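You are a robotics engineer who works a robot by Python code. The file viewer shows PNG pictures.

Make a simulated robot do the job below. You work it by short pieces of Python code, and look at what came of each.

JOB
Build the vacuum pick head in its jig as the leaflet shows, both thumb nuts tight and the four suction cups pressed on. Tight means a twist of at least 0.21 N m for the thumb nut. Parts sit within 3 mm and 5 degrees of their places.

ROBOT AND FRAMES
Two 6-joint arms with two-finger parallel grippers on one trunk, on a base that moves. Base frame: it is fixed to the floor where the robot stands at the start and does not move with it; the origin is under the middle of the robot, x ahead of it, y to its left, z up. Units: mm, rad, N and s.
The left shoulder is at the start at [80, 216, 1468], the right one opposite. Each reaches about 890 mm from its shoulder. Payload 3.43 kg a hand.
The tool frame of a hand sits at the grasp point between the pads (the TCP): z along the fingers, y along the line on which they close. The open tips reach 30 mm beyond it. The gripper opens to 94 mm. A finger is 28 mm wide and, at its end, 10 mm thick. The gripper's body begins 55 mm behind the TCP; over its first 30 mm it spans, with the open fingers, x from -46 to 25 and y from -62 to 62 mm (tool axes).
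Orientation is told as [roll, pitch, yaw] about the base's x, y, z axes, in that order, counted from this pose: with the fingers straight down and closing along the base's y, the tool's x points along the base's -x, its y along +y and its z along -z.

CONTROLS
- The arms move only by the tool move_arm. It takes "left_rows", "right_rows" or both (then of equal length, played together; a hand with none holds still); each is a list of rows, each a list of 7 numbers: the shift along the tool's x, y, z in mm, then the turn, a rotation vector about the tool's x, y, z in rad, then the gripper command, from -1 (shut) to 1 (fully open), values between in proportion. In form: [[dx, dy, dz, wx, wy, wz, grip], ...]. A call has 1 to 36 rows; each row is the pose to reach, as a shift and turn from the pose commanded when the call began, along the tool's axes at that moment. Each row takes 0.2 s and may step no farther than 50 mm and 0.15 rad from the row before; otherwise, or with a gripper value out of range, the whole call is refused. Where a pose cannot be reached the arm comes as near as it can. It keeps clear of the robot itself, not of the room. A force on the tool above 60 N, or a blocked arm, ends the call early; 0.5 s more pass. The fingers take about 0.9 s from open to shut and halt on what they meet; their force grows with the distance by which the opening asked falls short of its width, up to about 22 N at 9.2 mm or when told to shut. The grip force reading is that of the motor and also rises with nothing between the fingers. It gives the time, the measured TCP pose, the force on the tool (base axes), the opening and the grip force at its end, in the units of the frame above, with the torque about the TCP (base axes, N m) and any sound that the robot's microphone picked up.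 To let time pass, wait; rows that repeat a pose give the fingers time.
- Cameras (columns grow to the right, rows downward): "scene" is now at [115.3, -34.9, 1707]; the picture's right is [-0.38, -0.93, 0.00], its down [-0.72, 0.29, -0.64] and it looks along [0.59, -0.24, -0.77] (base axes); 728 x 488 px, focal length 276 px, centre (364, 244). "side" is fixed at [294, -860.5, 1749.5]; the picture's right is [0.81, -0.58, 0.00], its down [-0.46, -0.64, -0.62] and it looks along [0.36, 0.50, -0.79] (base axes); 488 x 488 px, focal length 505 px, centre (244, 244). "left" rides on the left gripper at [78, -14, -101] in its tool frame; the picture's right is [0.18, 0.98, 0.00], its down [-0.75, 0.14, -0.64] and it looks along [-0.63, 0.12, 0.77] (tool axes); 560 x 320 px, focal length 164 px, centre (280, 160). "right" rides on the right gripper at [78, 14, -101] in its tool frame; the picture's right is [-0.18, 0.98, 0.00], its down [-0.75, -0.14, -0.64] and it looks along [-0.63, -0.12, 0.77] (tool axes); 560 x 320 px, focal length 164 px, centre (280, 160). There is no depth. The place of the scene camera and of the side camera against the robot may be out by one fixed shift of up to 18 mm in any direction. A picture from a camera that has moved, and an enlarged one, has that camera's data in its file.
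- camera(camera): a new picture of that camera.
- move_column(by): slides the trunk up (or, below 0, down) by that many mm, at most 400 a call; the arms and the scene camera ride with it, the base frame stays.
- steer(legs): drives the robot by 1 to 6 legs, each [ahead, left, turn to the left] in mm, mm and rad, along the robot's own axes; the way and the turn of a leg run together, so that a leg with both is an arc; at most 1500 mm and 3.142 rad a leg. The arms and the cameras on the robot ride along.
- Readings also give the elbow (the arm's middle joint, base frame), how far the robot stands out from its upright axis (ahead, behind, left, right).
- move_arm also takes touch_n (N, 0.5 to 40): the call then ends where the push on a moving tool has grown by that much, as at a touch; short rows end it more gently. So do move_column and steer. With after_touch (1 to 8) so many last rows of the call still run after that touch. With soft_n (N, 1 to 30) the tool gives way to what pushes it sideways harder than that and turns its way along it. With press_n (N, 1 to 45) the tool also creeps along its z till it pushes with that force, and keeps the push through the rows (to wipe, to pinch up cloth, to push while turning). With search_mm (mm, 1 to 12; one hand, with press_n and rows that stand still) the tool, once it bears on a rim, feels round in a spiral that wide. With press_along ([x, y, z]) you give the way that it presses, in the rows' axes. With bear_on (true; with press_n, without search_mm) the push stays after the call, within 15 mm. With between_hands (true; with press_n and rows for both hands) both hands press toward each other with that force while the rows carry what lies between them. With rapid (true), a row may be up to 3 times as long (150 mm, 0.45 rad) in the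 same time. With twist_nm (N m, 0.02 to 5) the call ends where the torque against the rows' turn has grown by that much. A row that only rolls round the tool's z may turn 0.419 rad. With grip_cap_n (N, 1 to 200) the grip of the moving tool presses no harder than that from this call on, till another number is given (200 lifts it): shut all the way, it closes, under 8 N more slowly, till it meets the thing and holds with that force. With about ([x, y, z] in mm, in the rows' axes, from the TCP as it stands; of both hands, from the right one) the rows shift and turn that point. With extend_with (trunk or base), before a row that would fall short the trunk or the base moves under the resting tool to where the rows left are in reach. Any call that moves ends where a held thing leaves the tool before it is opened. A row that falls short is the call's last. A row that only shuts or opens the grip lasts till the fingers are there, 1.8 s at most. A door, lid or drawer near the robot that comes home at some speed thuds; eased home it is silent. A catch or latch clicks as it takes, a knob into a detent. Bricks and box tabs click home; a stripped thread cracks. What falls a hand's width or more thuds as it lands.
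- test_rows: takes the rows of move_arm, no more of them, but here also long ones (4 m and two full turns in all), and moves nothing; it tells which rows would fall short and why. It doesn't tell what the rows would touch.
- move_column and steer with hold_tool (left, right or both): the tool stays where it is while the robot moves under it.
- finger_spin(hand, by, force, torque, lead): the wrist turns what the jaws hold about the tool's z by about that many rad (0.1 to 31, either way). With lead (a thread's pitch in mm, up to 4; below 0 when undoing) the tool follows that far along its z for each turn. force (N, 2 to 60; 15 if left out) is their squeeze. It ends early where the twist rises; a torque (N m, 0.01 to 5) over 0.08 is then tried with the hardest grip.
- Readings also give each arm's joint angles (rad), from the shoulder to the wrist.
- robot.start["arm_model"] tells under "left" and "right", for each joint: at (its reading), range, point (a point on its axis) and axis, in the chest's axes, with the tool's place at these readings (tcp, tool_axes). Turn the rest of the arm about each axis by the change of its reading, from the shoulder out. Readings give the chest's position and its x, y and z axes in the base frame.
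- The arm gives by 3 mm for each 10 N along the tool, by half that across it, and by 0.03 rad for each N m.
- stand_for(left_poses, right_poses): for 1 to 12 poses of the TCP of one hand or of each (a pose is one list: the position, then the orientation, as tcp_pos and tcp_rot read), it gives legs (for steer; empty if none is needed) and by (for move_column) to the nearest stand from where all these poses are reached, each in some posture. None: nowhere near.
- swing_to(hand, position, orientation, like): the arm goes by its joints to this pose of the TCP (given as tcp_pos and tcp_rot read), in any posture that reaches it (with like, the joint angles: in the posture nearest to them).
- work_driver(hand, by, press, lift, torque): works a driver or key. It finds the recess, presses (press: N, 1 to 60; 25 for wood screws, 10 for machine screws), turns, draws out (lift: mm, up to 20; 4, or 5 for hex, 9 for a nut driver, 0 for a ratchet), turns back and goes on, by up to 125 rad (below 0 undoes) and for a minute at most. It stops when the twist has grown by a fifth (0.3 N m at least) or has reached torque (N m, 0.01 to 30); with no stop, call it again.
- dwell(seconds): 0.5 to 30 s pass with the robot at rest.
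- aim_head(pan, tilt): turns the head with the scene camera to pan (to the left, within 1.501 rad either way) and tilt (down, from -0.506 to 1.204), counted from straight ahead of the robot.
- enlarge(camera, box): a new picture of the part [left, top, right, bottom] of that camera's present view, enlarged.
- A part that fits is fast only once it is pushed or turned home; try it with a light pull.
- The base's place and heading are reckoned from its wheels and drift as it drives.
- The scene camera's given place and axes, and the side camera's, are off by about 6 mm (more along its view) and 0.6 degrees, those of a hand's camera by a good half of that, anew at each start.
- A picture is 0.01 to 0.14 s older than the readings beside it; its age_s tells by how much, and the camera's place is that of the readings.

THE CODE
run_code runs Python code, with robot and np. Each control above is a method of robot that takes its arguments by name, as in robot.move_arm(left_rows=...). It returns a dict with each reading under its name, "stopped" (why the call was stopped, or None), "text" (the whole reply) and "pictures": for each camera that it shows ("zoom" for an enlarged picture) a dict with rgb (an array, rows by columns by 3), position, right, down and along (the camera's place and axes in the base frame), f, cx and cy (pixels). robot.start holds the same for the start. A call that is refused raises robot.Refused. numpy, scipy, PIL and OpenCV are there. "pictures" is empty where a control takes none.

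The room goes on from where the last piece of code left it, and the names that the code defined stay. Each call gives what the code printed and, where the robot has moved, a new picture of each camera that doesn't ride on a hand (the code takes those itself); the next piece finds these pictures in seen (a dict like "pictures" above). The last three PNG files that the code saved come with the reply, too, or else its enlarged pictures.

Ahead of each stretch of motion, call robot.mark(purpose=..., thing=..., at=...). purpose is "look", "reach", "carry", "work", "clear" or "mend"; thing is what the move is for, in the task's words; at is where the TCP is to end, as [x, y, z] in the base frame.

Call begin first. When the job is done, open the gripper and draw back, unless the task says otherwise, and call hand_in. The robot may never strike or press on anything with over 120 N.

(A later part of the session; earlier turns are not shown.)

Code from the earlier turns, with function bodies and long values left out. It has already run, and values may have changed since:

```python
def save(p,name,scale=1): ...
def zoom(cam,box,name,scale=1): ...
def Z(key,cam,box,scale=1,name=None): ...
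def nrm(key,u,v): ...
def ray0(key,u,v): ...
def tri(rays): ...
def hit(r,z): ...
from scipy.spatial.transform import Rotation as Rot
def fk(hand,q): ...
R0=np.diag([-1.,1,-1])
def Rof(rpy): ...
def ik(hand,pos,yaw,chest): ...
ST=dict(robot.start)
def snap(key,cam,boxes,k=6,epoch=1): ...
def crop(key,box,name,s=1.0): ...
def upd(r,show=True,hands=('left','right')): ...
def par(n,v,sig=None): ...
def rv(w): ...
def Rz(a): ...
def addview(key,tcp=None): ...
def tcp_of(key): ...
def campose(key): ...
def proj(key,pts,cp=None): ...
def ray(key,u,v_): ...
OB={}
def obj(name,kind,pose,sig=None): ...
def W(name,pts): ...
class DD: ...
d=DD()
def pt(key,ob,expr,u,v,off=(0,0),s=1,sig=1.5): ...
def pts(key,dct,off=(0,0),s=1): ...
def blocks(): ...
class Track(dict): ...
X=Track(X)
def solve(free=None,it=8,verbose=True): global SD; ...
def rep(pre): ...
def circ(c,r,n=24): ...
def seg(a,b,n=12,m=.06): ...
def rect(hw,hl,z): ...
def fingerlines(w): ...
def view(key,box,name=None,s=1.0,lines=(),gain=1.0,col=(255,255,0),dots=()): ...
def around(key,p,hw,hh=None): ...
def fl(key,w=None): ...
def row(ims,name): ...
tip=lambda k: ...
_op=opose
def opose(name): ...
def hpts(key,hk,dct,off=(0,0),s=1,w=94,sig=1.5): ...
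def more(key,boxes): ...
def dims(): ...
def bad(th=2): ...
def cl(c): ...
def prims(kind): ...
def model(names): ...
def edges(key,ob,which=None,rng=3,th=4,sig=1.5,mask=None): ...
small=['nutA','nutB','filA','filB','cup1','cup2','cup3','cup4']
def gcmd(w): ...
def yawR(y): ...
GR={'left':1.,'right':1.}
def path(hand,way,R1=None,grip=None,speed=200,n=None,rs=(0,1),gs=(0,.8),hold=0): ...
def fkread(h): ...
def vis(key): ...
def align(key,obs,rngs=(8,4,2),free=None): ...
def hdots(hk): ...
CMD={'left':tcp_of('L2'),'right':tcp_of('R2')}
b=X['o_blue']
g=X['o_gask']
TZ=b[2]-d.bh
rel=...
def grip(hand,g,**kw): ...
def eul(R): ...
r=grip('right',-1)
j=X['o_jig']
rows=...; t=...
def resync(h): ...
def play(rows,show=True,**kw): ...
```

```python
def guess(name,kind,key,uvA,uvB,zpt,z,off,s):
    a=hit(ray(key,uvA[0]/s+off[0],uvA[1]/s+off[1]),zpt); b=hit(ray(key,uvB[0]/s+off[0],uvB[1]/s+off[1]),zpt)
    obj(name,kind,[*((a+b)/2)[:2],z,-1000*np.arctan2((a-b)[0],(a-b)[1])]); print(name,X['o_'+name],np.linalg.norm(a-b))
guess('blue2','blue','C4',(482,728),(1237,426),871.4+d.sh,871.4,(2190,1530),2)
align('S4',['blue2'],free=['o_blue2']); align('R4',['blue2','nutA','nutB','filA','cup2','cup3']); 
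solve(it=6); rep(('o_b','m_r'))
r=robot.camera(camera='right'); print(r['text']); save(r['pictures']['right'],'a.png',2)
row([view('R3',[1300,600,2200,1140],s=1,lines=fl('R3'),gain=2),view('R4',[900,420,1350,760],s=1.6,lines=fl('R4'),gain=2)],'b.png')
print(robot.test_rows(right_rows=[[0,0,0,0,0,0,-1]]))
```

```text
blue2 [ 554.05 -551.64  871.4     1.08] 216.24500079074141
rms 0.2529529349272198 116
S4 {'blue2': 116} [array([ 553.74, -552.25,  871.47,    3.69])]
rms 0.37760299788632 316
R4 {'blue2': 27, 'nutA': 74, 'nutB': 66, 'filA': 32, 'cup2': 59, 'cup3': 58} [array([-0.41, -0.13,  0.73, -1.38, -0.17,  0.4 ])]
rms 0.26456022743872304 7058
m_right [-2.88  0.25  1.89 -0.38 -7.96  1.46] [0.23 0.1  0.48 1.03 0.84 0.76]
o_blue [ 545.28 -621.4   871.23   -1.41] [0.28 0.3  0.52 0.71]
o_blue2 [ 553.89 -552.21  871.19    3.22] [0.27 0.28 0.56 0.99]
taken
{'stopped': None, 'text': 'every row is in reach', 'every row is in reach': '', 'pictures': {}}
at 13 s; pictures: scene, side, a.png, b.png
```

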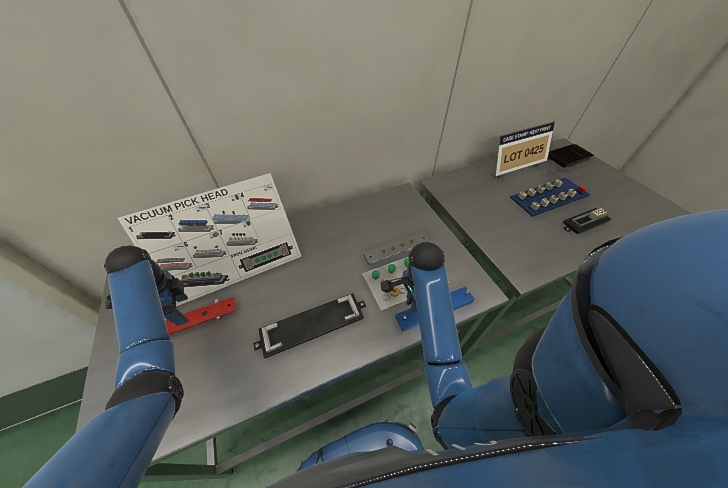

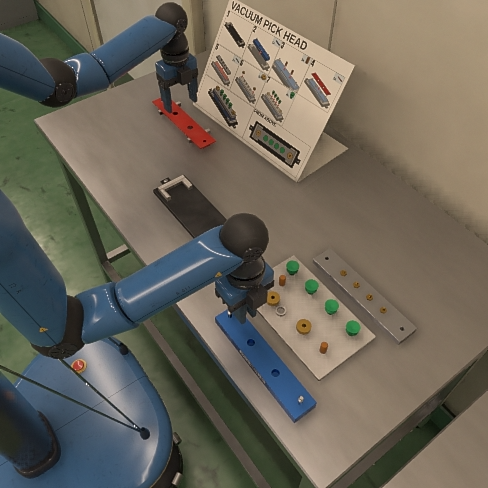

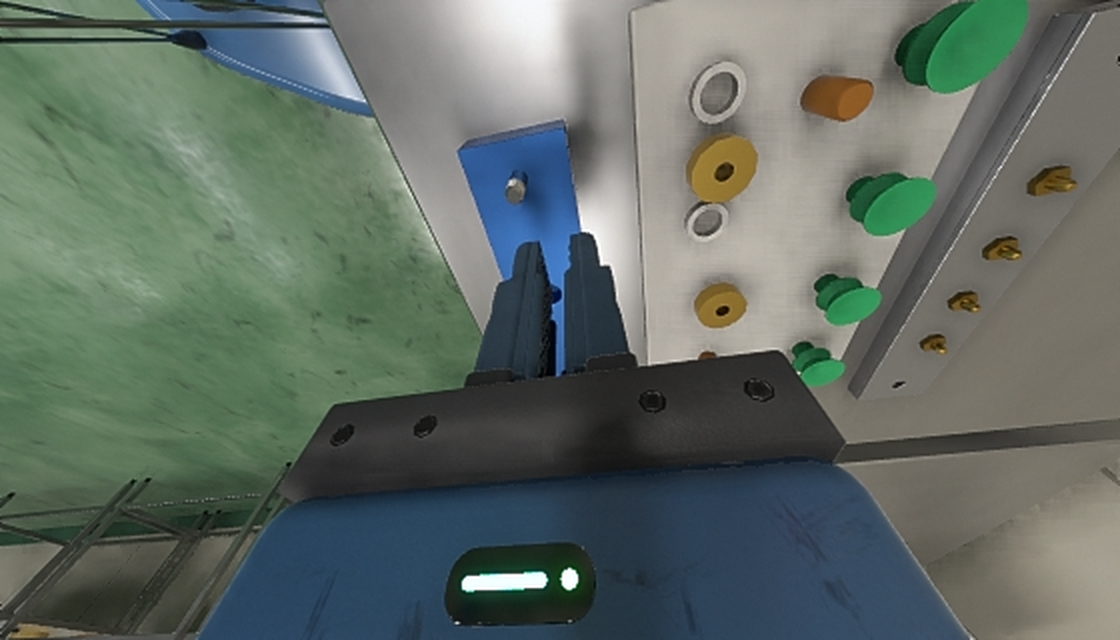

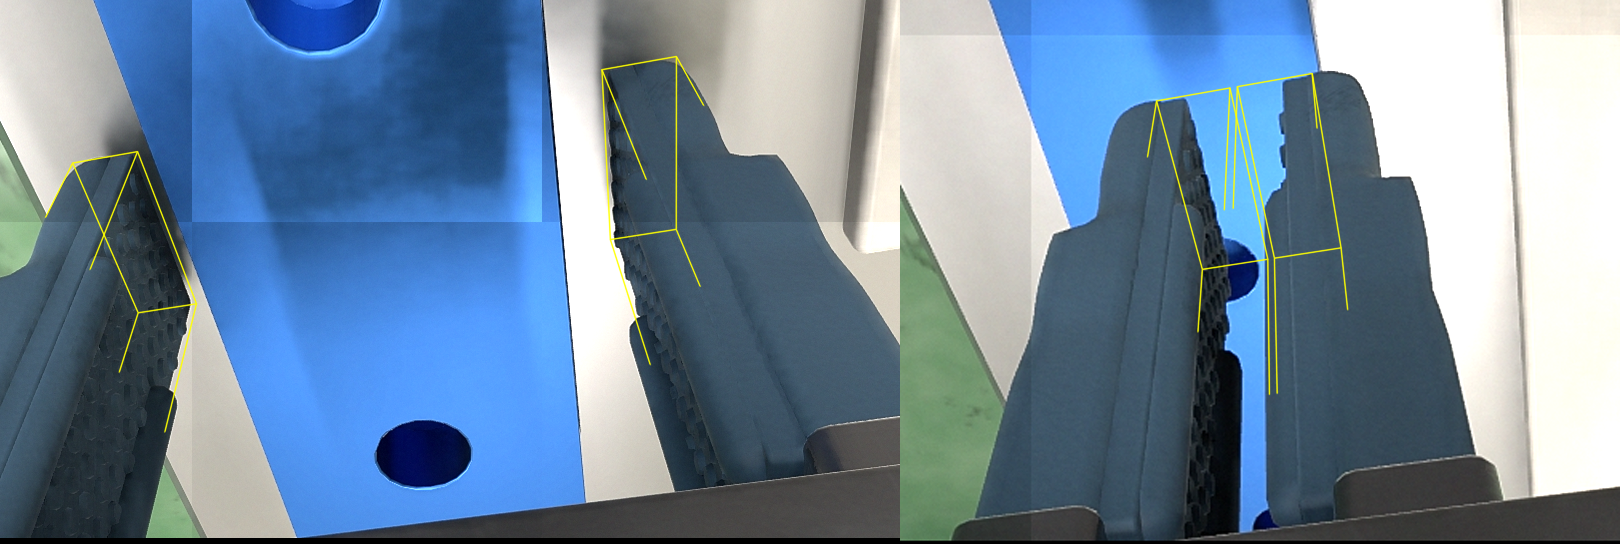

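```python
b=X['o_blue2']; CMD['right']=tcp_of('R4'); TZ=850.0
robot.mark(purpose='mend',thing='blue base of the vacuum pick head',at=[b[0],b[1],882.5])
rows=path('right',[[b[0],b[1],935],[b[0],b[1],920],[b[0],b[1],882.5]],yawR(-np.pi/2+b[3]/1000),gcmd(68),n=11,gs=(0,.15))
play({'right':rows})
snap('R5','right',[[190,0,400,190]],k=4); addview('R5',CMD['right']); align('R5',['blue2'],(12,6,3,2))
print(tcp_of('R5')[0],rel('R5','blue2')[0],rel('R5','blue2')[1]*1000)
view('R5',[760,0,1600,760],'a.png',1.3,dots=model(['blue2']),gain=1.3)
```

```text
t 15.7 stopped: None chest [171.3, -167.8, 1413.1]
  right [554.1, -552.0, 882.8] [0.002, -0.003, -1.567] F [1.1, -0.3, -0.8] T [-0.02, -0.01, 0.02] w 67.2 0.1 q [0.51, -0.028, 0.0, 1.829, 0.0, -1.799, 1.058]
  | right joints allow a turn about the tool's z of: [1.92, -4.014]
  cmd right [ 553.89 -552.21  882.5 ] [    0.       0.   -1567.57]
rms 0.27668203401306124 68
R5 {'blue2': 68} [array([-0.97,  0.38, -0.99,  0.31,  0.14, -0.09])]
[ 552.75 -551.5   881.24] [-0.7   1.14 10.06] [[    0.32  1000.      -1.94]
 [ 1000.      -0.32     0.76]
 [    0.76    -1.94 -1000.  ]]
a.png R5 off [760, 0] s 1.3
at 16 s; pictures: scene, side, a.png
```

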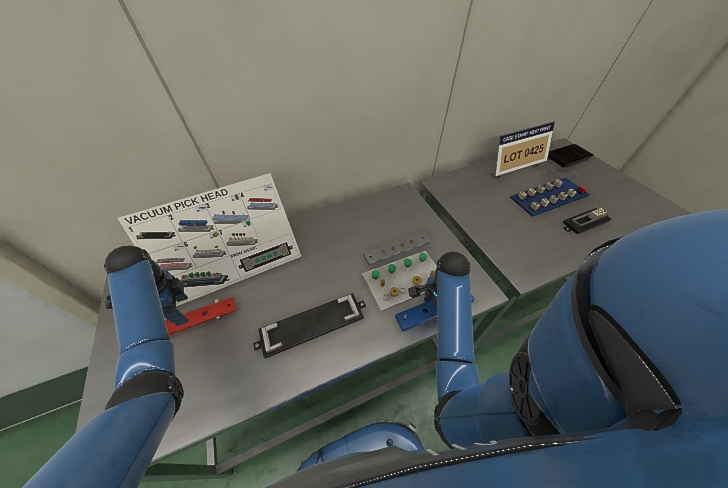

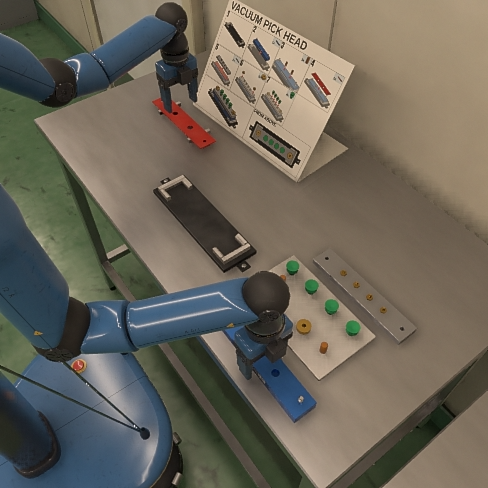

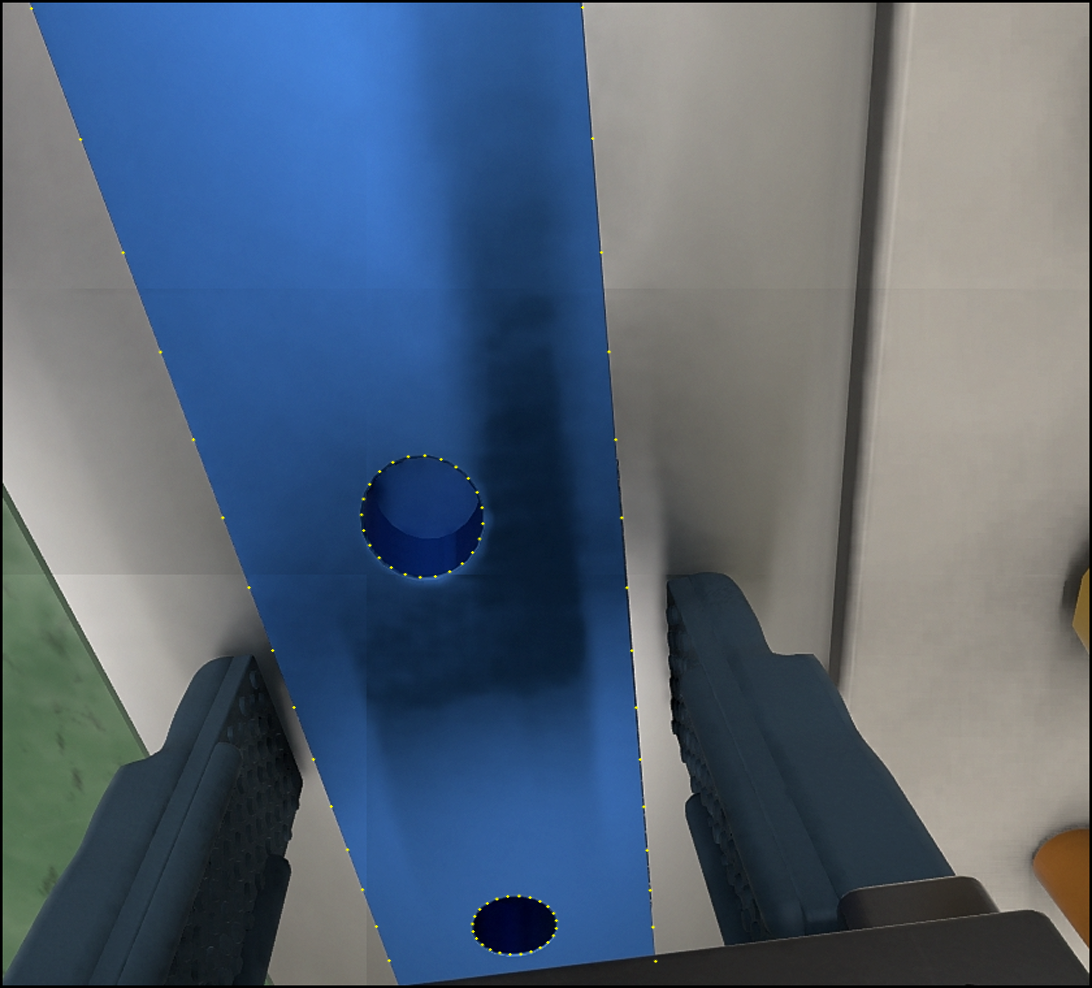

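```python
HELD={}
def opose(name):
    if name.startswith('H:'): return tcp_of(name[2:])
    if name in HELD:
        p,R=tcp_of(HELD[name]); q,Q=_op(name); A=R@yawR(-np.pi/2).T
        return p+A@q,A@Q
    return _op(name)
def held(name,kind,key,pose,sig): HELD[name]=key; obj(name,kind,pose,sig)
robot.mark(purpose='mend',thing='blue base of the vacuum pick head',at=[b[0],b[1],890.5])
grip('right',-1)
play({'right':path('right',[CMD['right'][0]+[0,0,8]],n=4,hold=3)})
snap('R6','right',[[190,0,400,190]],k=4); addview('R6',CMD['right'])
snap('S6','side',[[205,300,325,430]])
held('hb6','blue','R6',[0,-.7,-10,0,0,0],[3,3,5,20,40,20])
align('R6',['hb6'],(20,10,5,2),free=['o_hb6'])
view('R6',[760,0,1600,760],'a.png',1.3,dots=model(['hb6']),lines=fl('R6'),gain=1.3)
view('S6',[1230,1800,1950,2580],'b.png',1.3,dots=model(['hb6']),gain=1.3)
```

```text
t 16.9 stopped: None chest [171.3, -167.9, 1413.1]
  right [554.2, -551.9, 882.5] [0.002, -0.003, -1.567] F [-0.2, -0.1, -0.6] T [0.05, -0.05, -0.01] w 49.9 22.5 q [0.508, -0.028, 0.0, 1.829, 0.0, -1.798, 1.058]
  | left_mean force: [-0.01, 0.25, 0.02]
  | right_mean force: [-0.17, -0.14, 0.0]
  | right joints allow a turn about the tool's z of: [1.92, -4.014]
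  cmd right [ 553.89 -552.21  882.5 ] [    0.       0.   -1567.57]
t 18.4 stopped: None chest [171.6, -168.1, 1414.0]
  right [552.8, -551.9, 888.5] [0.001, 0.0, -1.567] F [0.0, -1.1, -6.9] T [0.03, -0.05, 0.02] w 49.9 22.1 q [0.51, -0.023, 0.0, 1.85, 0.0, -1.826, 1.058]
  | left_mean force: [-0.24, 0.26, -0.24]
  | right_mean force: [-0.09, -0.09, -7.13]
  | right joints allow a turn about the tool's z of: [1.92, -4.014]
  cmd right [ 553.89 -552.21  890.5 ] [    0.       0.   -1567.57]
rms 0.2704225057749432 57
R6 {'hb6': 57} [array([ 0.01, -0.74, -9.59,  0.61, -0.4 , -0.27])]
a.png R6 off [760, 0] s 1.3
b.png S6 off [1230, 1800] s 1.3
at 18 s; pictures: scene, side, a.png, b.png
```

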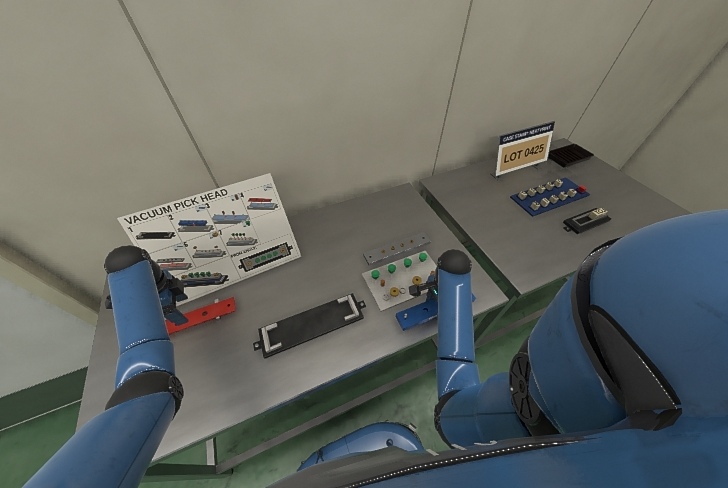

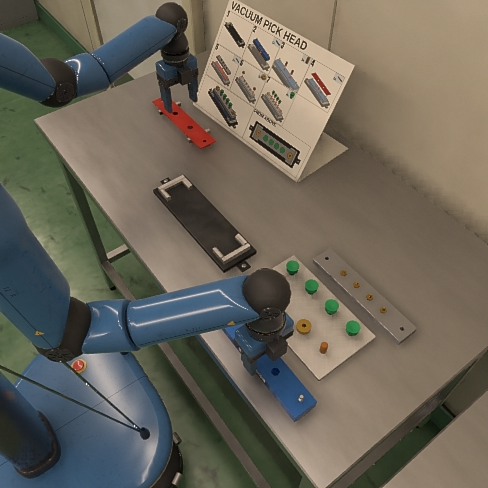

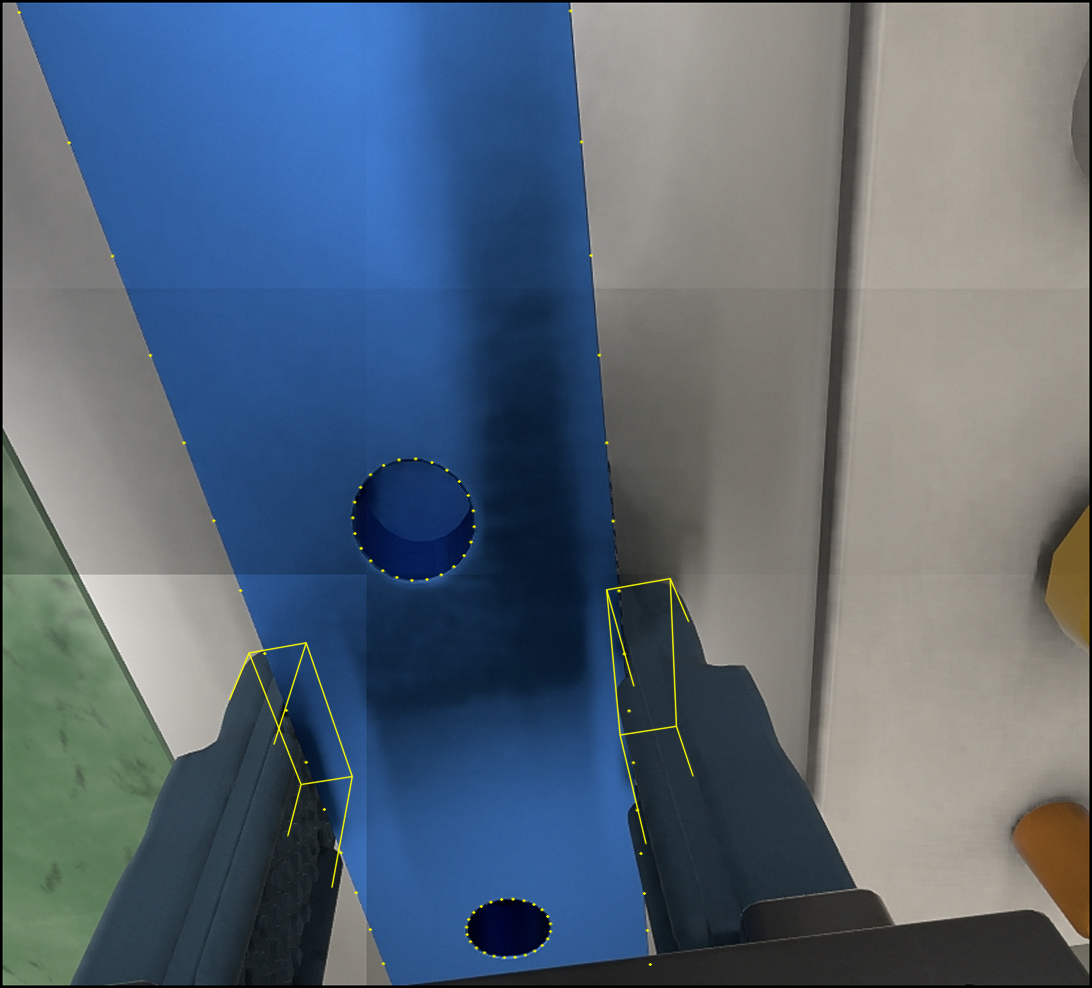

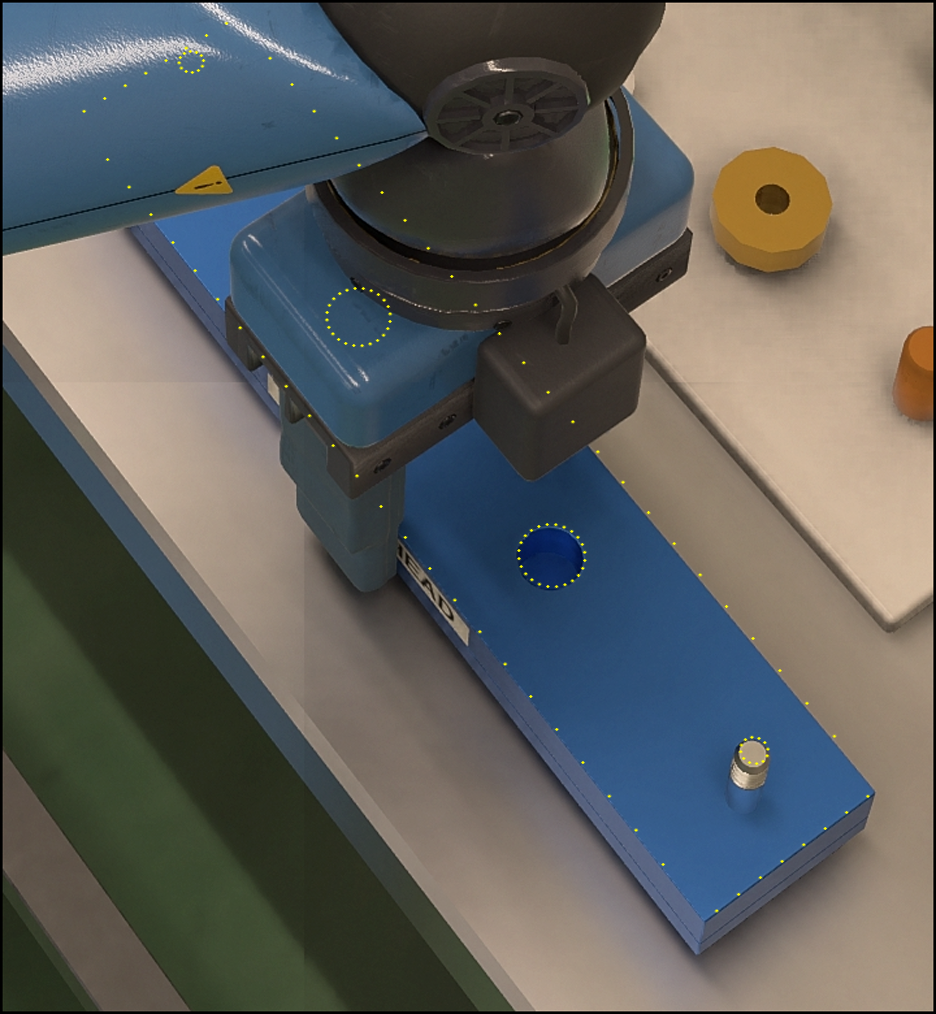

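```python
j=X['o_jig']
robot.mark(purpose='carry',thing='blue base into the jig',at=[j[0],j[1],893])
rows=path('right',[[554,-520,899],[554,-350,905],[560,-205,922],[j[0]-15,j[1]+.7,921],[j[0],j[1]+.7,914]],yawR(-np.pi/2+j[3]/1000),n=36)
r=play({'right':rows})
snap('R7','right',[[190,0,400,190]],k=4); addview('R7')
snap('S7','side',[[148,160,262,278]]); snap('C7','scene',[[250,280,370,361]]); addview('C7')
held('hb7','blue','R7',X['o_hb6'],[3,3,5,20,40,20])
if not r['stopped']: align('R7',['hb7'],(20,10,5,2),free=['o_hb7'])
view('R7',[760,0,1600,760],'a.png',1.2,dots=model(['hb7','jig']),gain=1.3)
view('S7',[888,960,1572,1668],'b.png',1.6,dots=model(['hb7']),gain=1.3)
view('C7',[1500,1680,2220,2166],'c.png',2,dots=model(['hb7','jig']),gain=1.3)
```

```text
t 26.2 stopped: None chest [172.1, -168.2, 1412.8]
  right [651.6, -188.0, 913.5] [0.0, 0.003, -1.551] F [0.6, -0.5, -7.2] T [0.01, 0.0, -0.02] w 49.9 22.2 q [-0.454, 0.257, 0.0, 1.576, 0.002, -1.831, 2.005]
  | right joints allow a turn about the tool's z of: [0.873, -4.887]
  cmd right [ 652.17 -187.87  914.  ] [    0.       0.   -1553.06]
rms 0.5400218523158593 45
R7 {'hb7': 45} [array([ 0.04,  0.29, -7.61,  5.44, 29.8 , 15.6 ])]
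a.png R7 off [760, 0] s 1.2
b.png S7 off [888, 960] s 1.6
c.png C7 off [1500, 1680] s 2
at 26 s; pictures: scene, side, a.png, b.png, c.png
```

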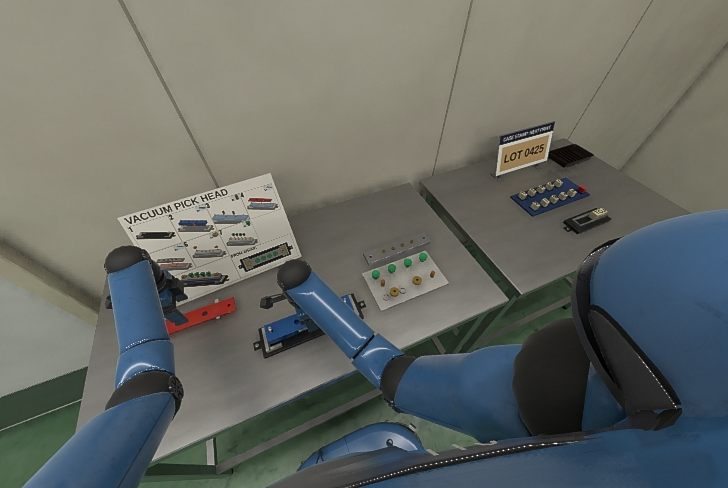

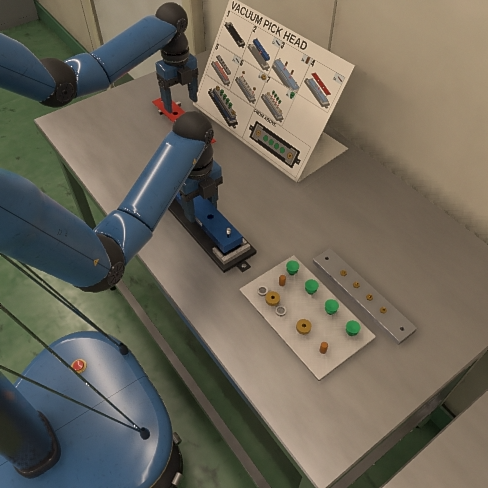

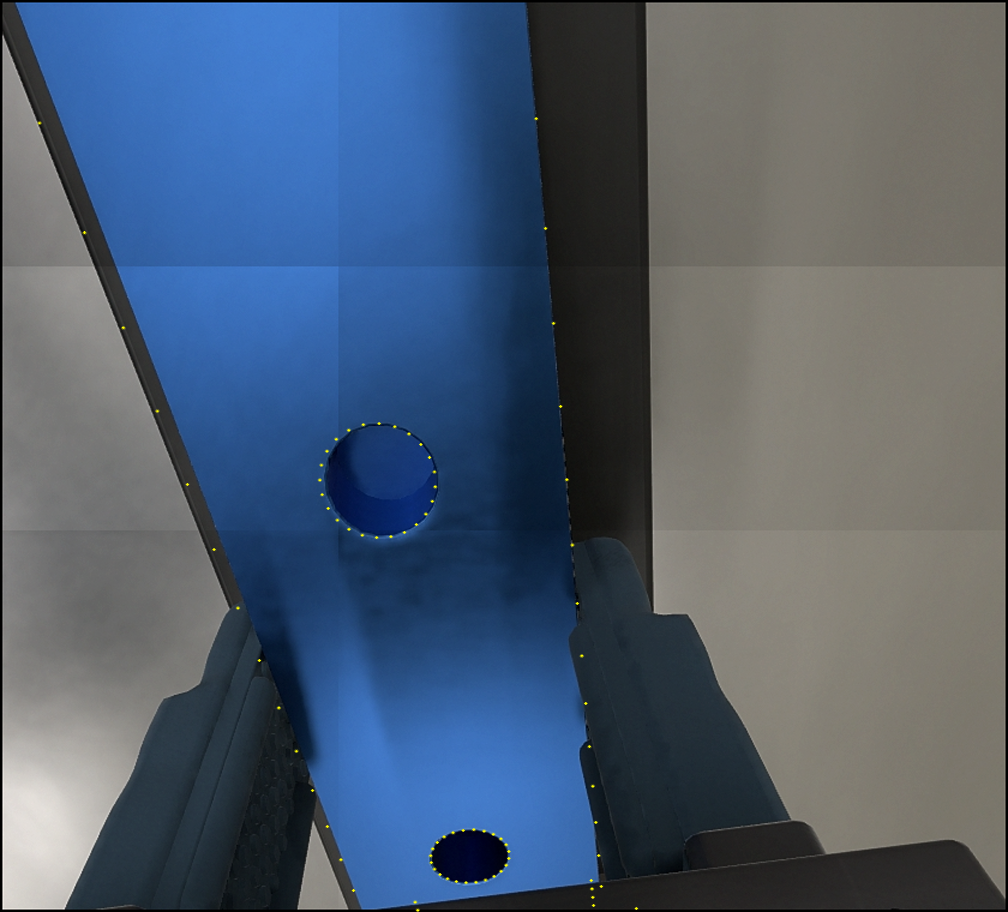

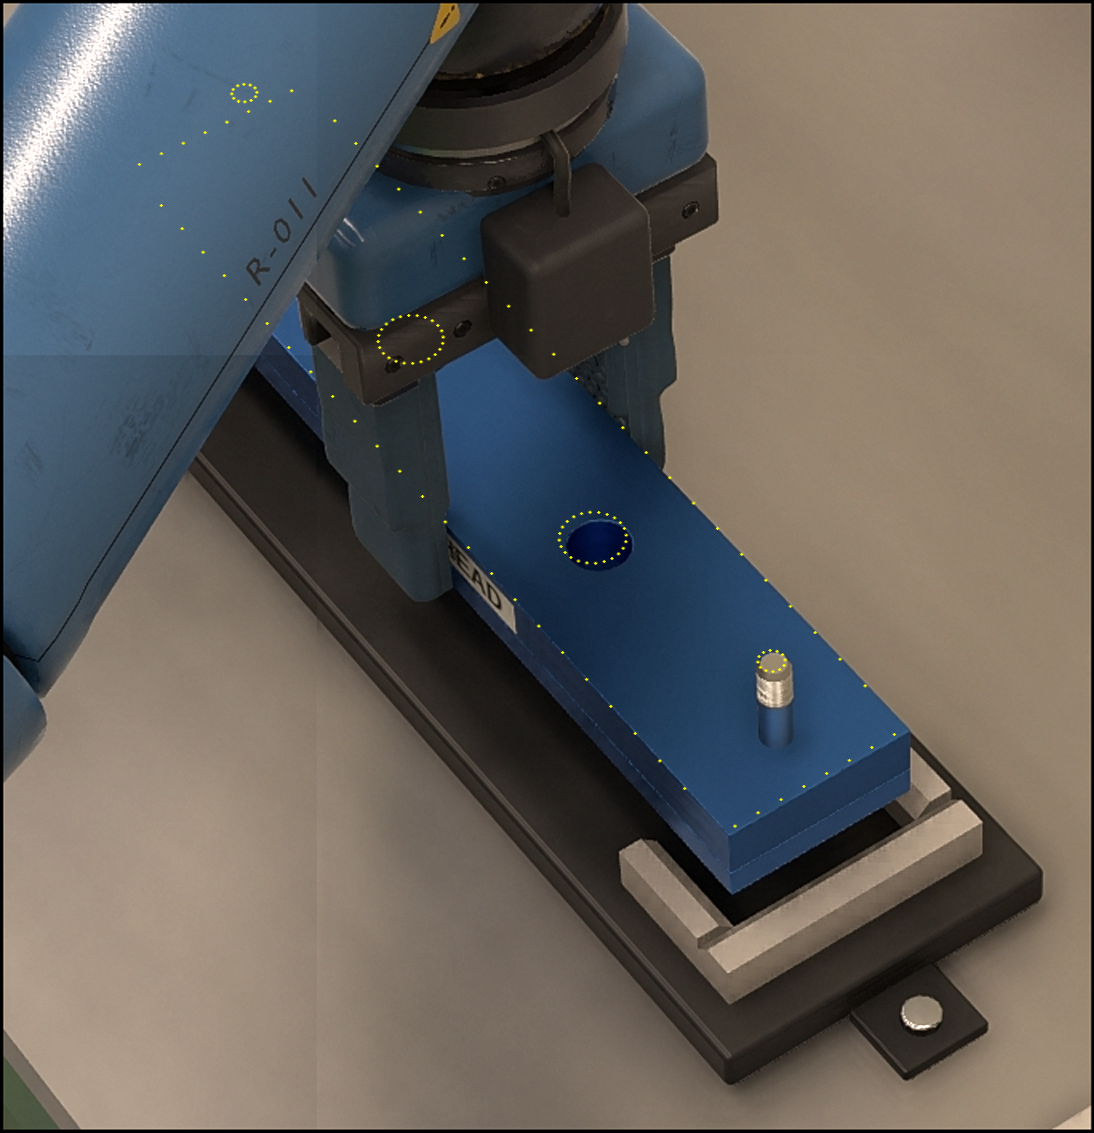

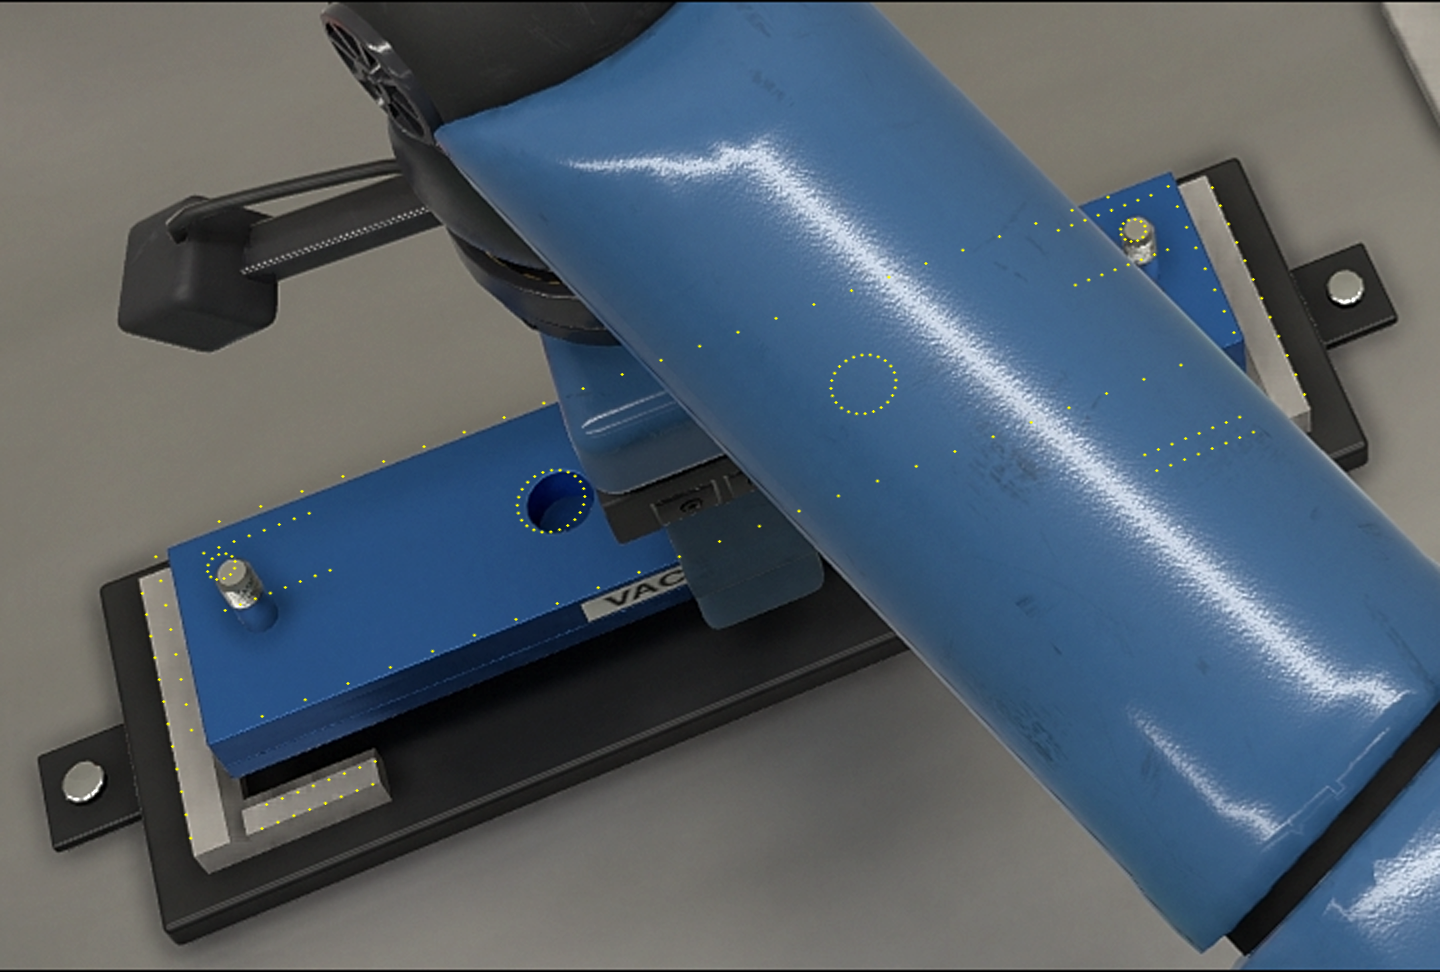

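```python
held('hb7','blue','R7',X['o_hb6'],[1,2,2,10,5,5])
align('R7',['hb7'],(4,2),free=['o_hb7'])
pts('C7',dict(boltL=(82.5,781),boltR=(1345.5,287),eLF=(196,855),eLB=(139,579),eRB=(1206,177),eRF=(1310,412)),(1500,1680),2)
solve(['v_C7'])
for rng in(5,3,2):
    edges('C7','hb7',rng=rng,mask=lambda P3,uv:P3[1]>-155 or P3[1]<-292); edges('S7','hb7',rng=rng,mask=lambda P3,uv:P3[1]<-210); solve(['v_R7','o_hb7'])
print(X['v_R7'],X['o_hb7']); p,R=opose('hb7'); print(p,Rot.from_matrix(R).as_euler('xyz')*1000,X['o_jig'],tcp_of('R7')[0])
view('C7',[1500,1680,2220,2166],'c.png',2,dots=model(['hb7']),gain=1.3)
```

```text
rms 0.3161107648988833 57
R7 {'hb7': 57} [array([-0.  , -0.76, -9.61,  0.04, -0.08, -1.16])]
rms 0.3315014495119445 12
rms 0.38478086659393235 196
rms 0.32268780250105517 192
rms 0.28099171910128545 189
[ 0.7  -0.76 -0.39  0.46  0.16  0.23] [ 0.   -0.81 -9.72  0.04  1.5   1.57]
[ 651.47 -189.05  903.35] [ 4.3   1.15 18.68] [ 652.17 -188.57  861.71   17.73] [ 651.45 -188.27  913.07]
c.png C7 off [1500, 1680] s 2
at 26 s; pictures: c.png
```

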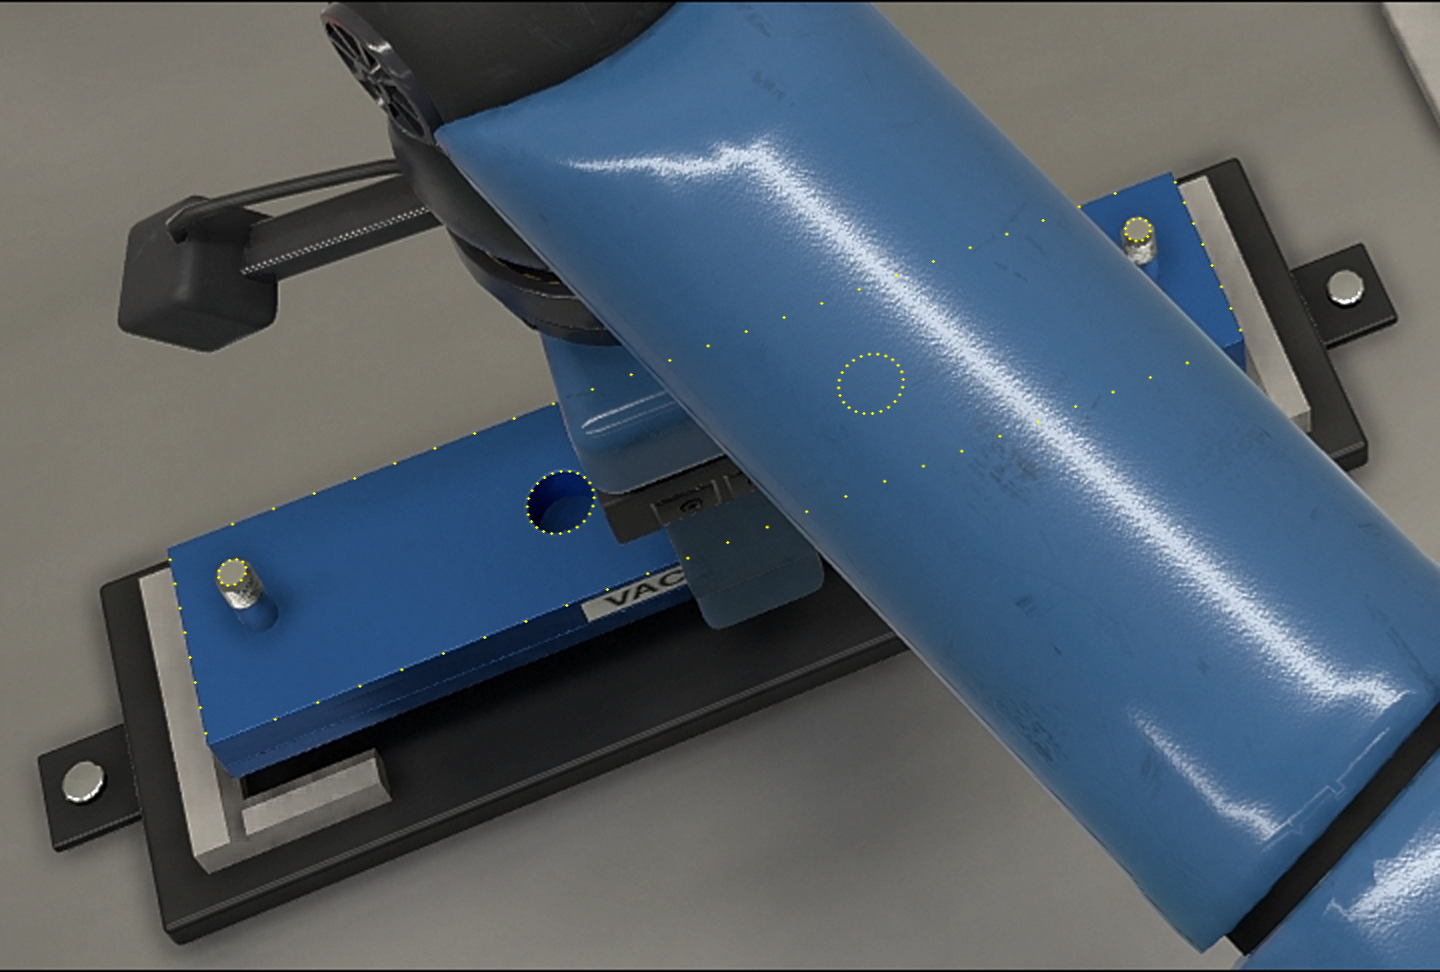

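```python
c=CMD['right'][0]
robot.mark(purpose='carry',thing='blue base into the jig',at=list(c+[.7,.5,-21.7]))
r=play({'right':path('right',[c+[.7,.5,-5],c+[.7,.5,-10],c+[.7,.5,-21.7]],n=7)},touch_n=14)
snap('S8','side',[[190,197,262,278]])
j=X['o_jig']; obj('blue3','blue',[j[0],j[1],j[2]+d.bh,j[3]],[1,1,3,5])
for rng in(8,4,2): edges('S8','blue3',rng=rng,mask=lambda P3,uv:P3[1]<-210); solve(['o_blue3'])
print(X['o_blue3'])
view('S8',[1100,1182,1600,1668],'b.png',2,dots=model(['blue3']),gain=1.3)
```

```text
t 27.9 stopped: None chest [171.7, -168.1, 1412.9]
  right [651.9, -188.4, 892.9] [-0.001, 0.0, -1.551] F [2.1, -0.5, -0.9] T [-0.12, 0.04, 0.01] w 49.9 22.3 q [-0.456, 0.255, 0.0, 1.517, -0.002, -1.77, 2.007]
  | right joints allow a turn about the tool's z of: [0.873, -4.887]
  cmd right [ 652.87 -187.37  892.3 ] [    0.       0.   -1553.06]
rms 0.46675859137067666 64
rms 0.31584404980083497 61
rms 0.250440854271441 62
[ 651.72 -188.41  883.58   18.75]
b.png S8 off [1100, 1182] s 2
at 28 s; pictures: scene, side, b.png
```

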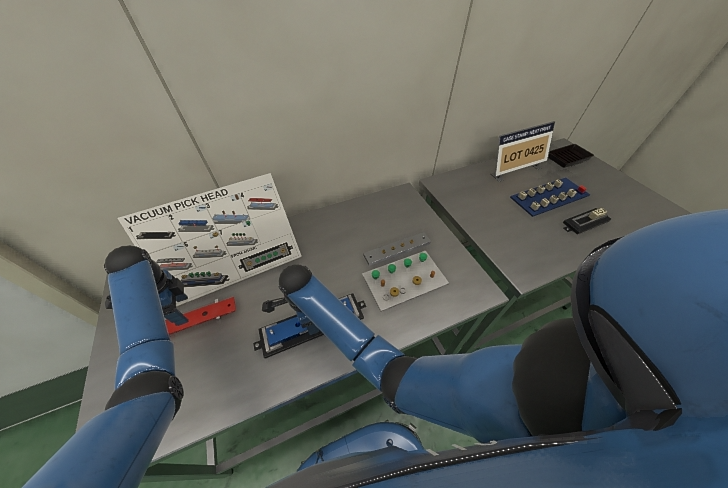

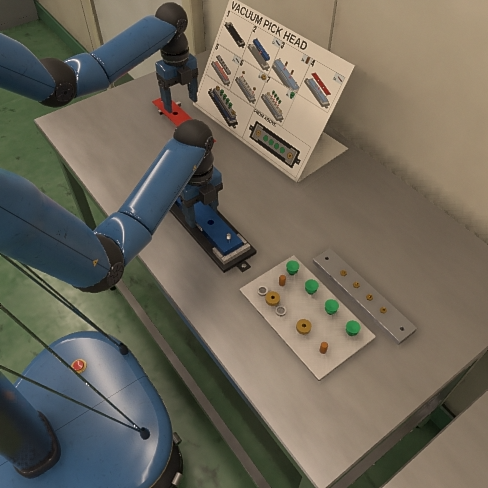

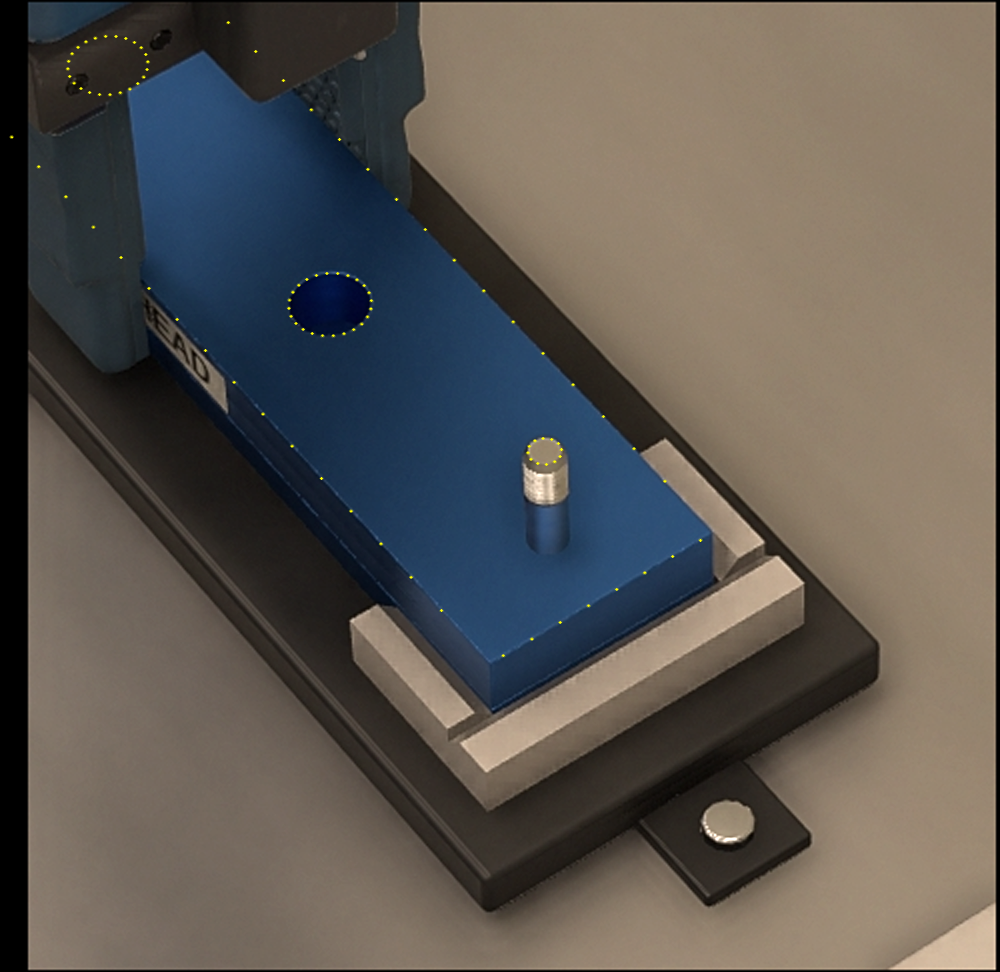

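```python
for dep in (12,13,14,15):
    q=hit(ray('R3',482+1140,609),X['o_blue'][2]-dep); print(dep,np.linalg.norm((q-W('blue',[0,d.hy,0]))[:2]))
c=CMD['right'][0]; f=X['o_filA']
robot.mark(purpose='clear',thing='blue base',at=[c[0],c[1],940])
grip('right',gcmd(62))
robot.mark(purpose='reach',thing='first brown filter',at=[f[0],f[1],f[2]+20])
rows=path('right',[[c[0],c[1],958],[670,-300,958],[f[0],f[1],958],[f[0],f[1],f[2]+38]],yawR(0),gcmd(28),n=22,rs=(.2,.95),gs=(.35,.8))
t=robot.test_rows(right_rows=rows)['text'];print(t)
if 'short' not in t:
    play({'right':rows})
    snap('R9','right',[[120,0,440,190]],k=4); addview('R9',CMD['right']); align('R9',['filA','nutA','cup1','cup2'],(8,4,2))
    snap('S9','side',[[148,165,262,278]]); snap('C9','scene',[[250,280,370,361]]); addview('C9')
    print(tcp_of('R9')[0],rel('R9','filA')[0])
    view('R9',[480,0,1760,760],'a.png',1.2,dots=model(small),gain=1.3)
    view('C9',[1500,1680,2220,2166],'c.png',2,dots=model(['blue3','jig']),gain=1.3)
```

```text
12 7.115503992237392
13 7.4831877704612895
14 7.851424295762752
15 8.2201392844574
t 29.1 stopped: None chest [171.5, -167.3, 1413.6]
  right [651.3, -187.4, 891.3] [-0.001, 0.001, -1.551] F [0.0, -0.9, 0.4] T [-0.01, 0.03, 0.02] w 61.5 0.0 q [-0.457, 0.255, 0.0, 1.515, 0.0, -1.77, 2.009]
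  | left_mean force: [-0.01, -0.01, 0.15]
  | right_mean force: [0.29, -0.25, -2.13]
  | right joints allow a turn about the tool's z of: [0.873, -4.887]
  cmd right [ 652.87 -187.37  892.3 ] [    0.       0.   -1553.06]
every row is in reach
t 33.8 stopped: None chest [171.5, -167.6, 1413.6]
  right [690.5, -436.1, 921.1] [0.001, 0.002, -0.004] F [-0.1, -0.7, -0.8] T [-0.06, -0.03, 0.0] w 26.9 0.1 q [0.12, 0.257, 0.0, 1.6, 0.0, -1.861, -0.117]
  | right joints allow a turn about the tool's z of: [3.142, -2.793]
  cmd right [ 691.1  -437.4   921.43] [ 0.  0. -0.]
rms 0.410017902770924 125
R9 {'filA': 29, 'nutA': 73, 'cup1': 23, 'cup2': 0} [array([-0.57,  0.39, -0.27,  0.04,  0.07,  0.18])]
[ 690.39 -436.41  921.08] [-0.76 -1.03 37.65]
a.png R9 off [480, 0] s 1.2
c.png C9 off [1500, 1680] s 2
at 34 s; pictures: scene, side, a.png, c.png
```

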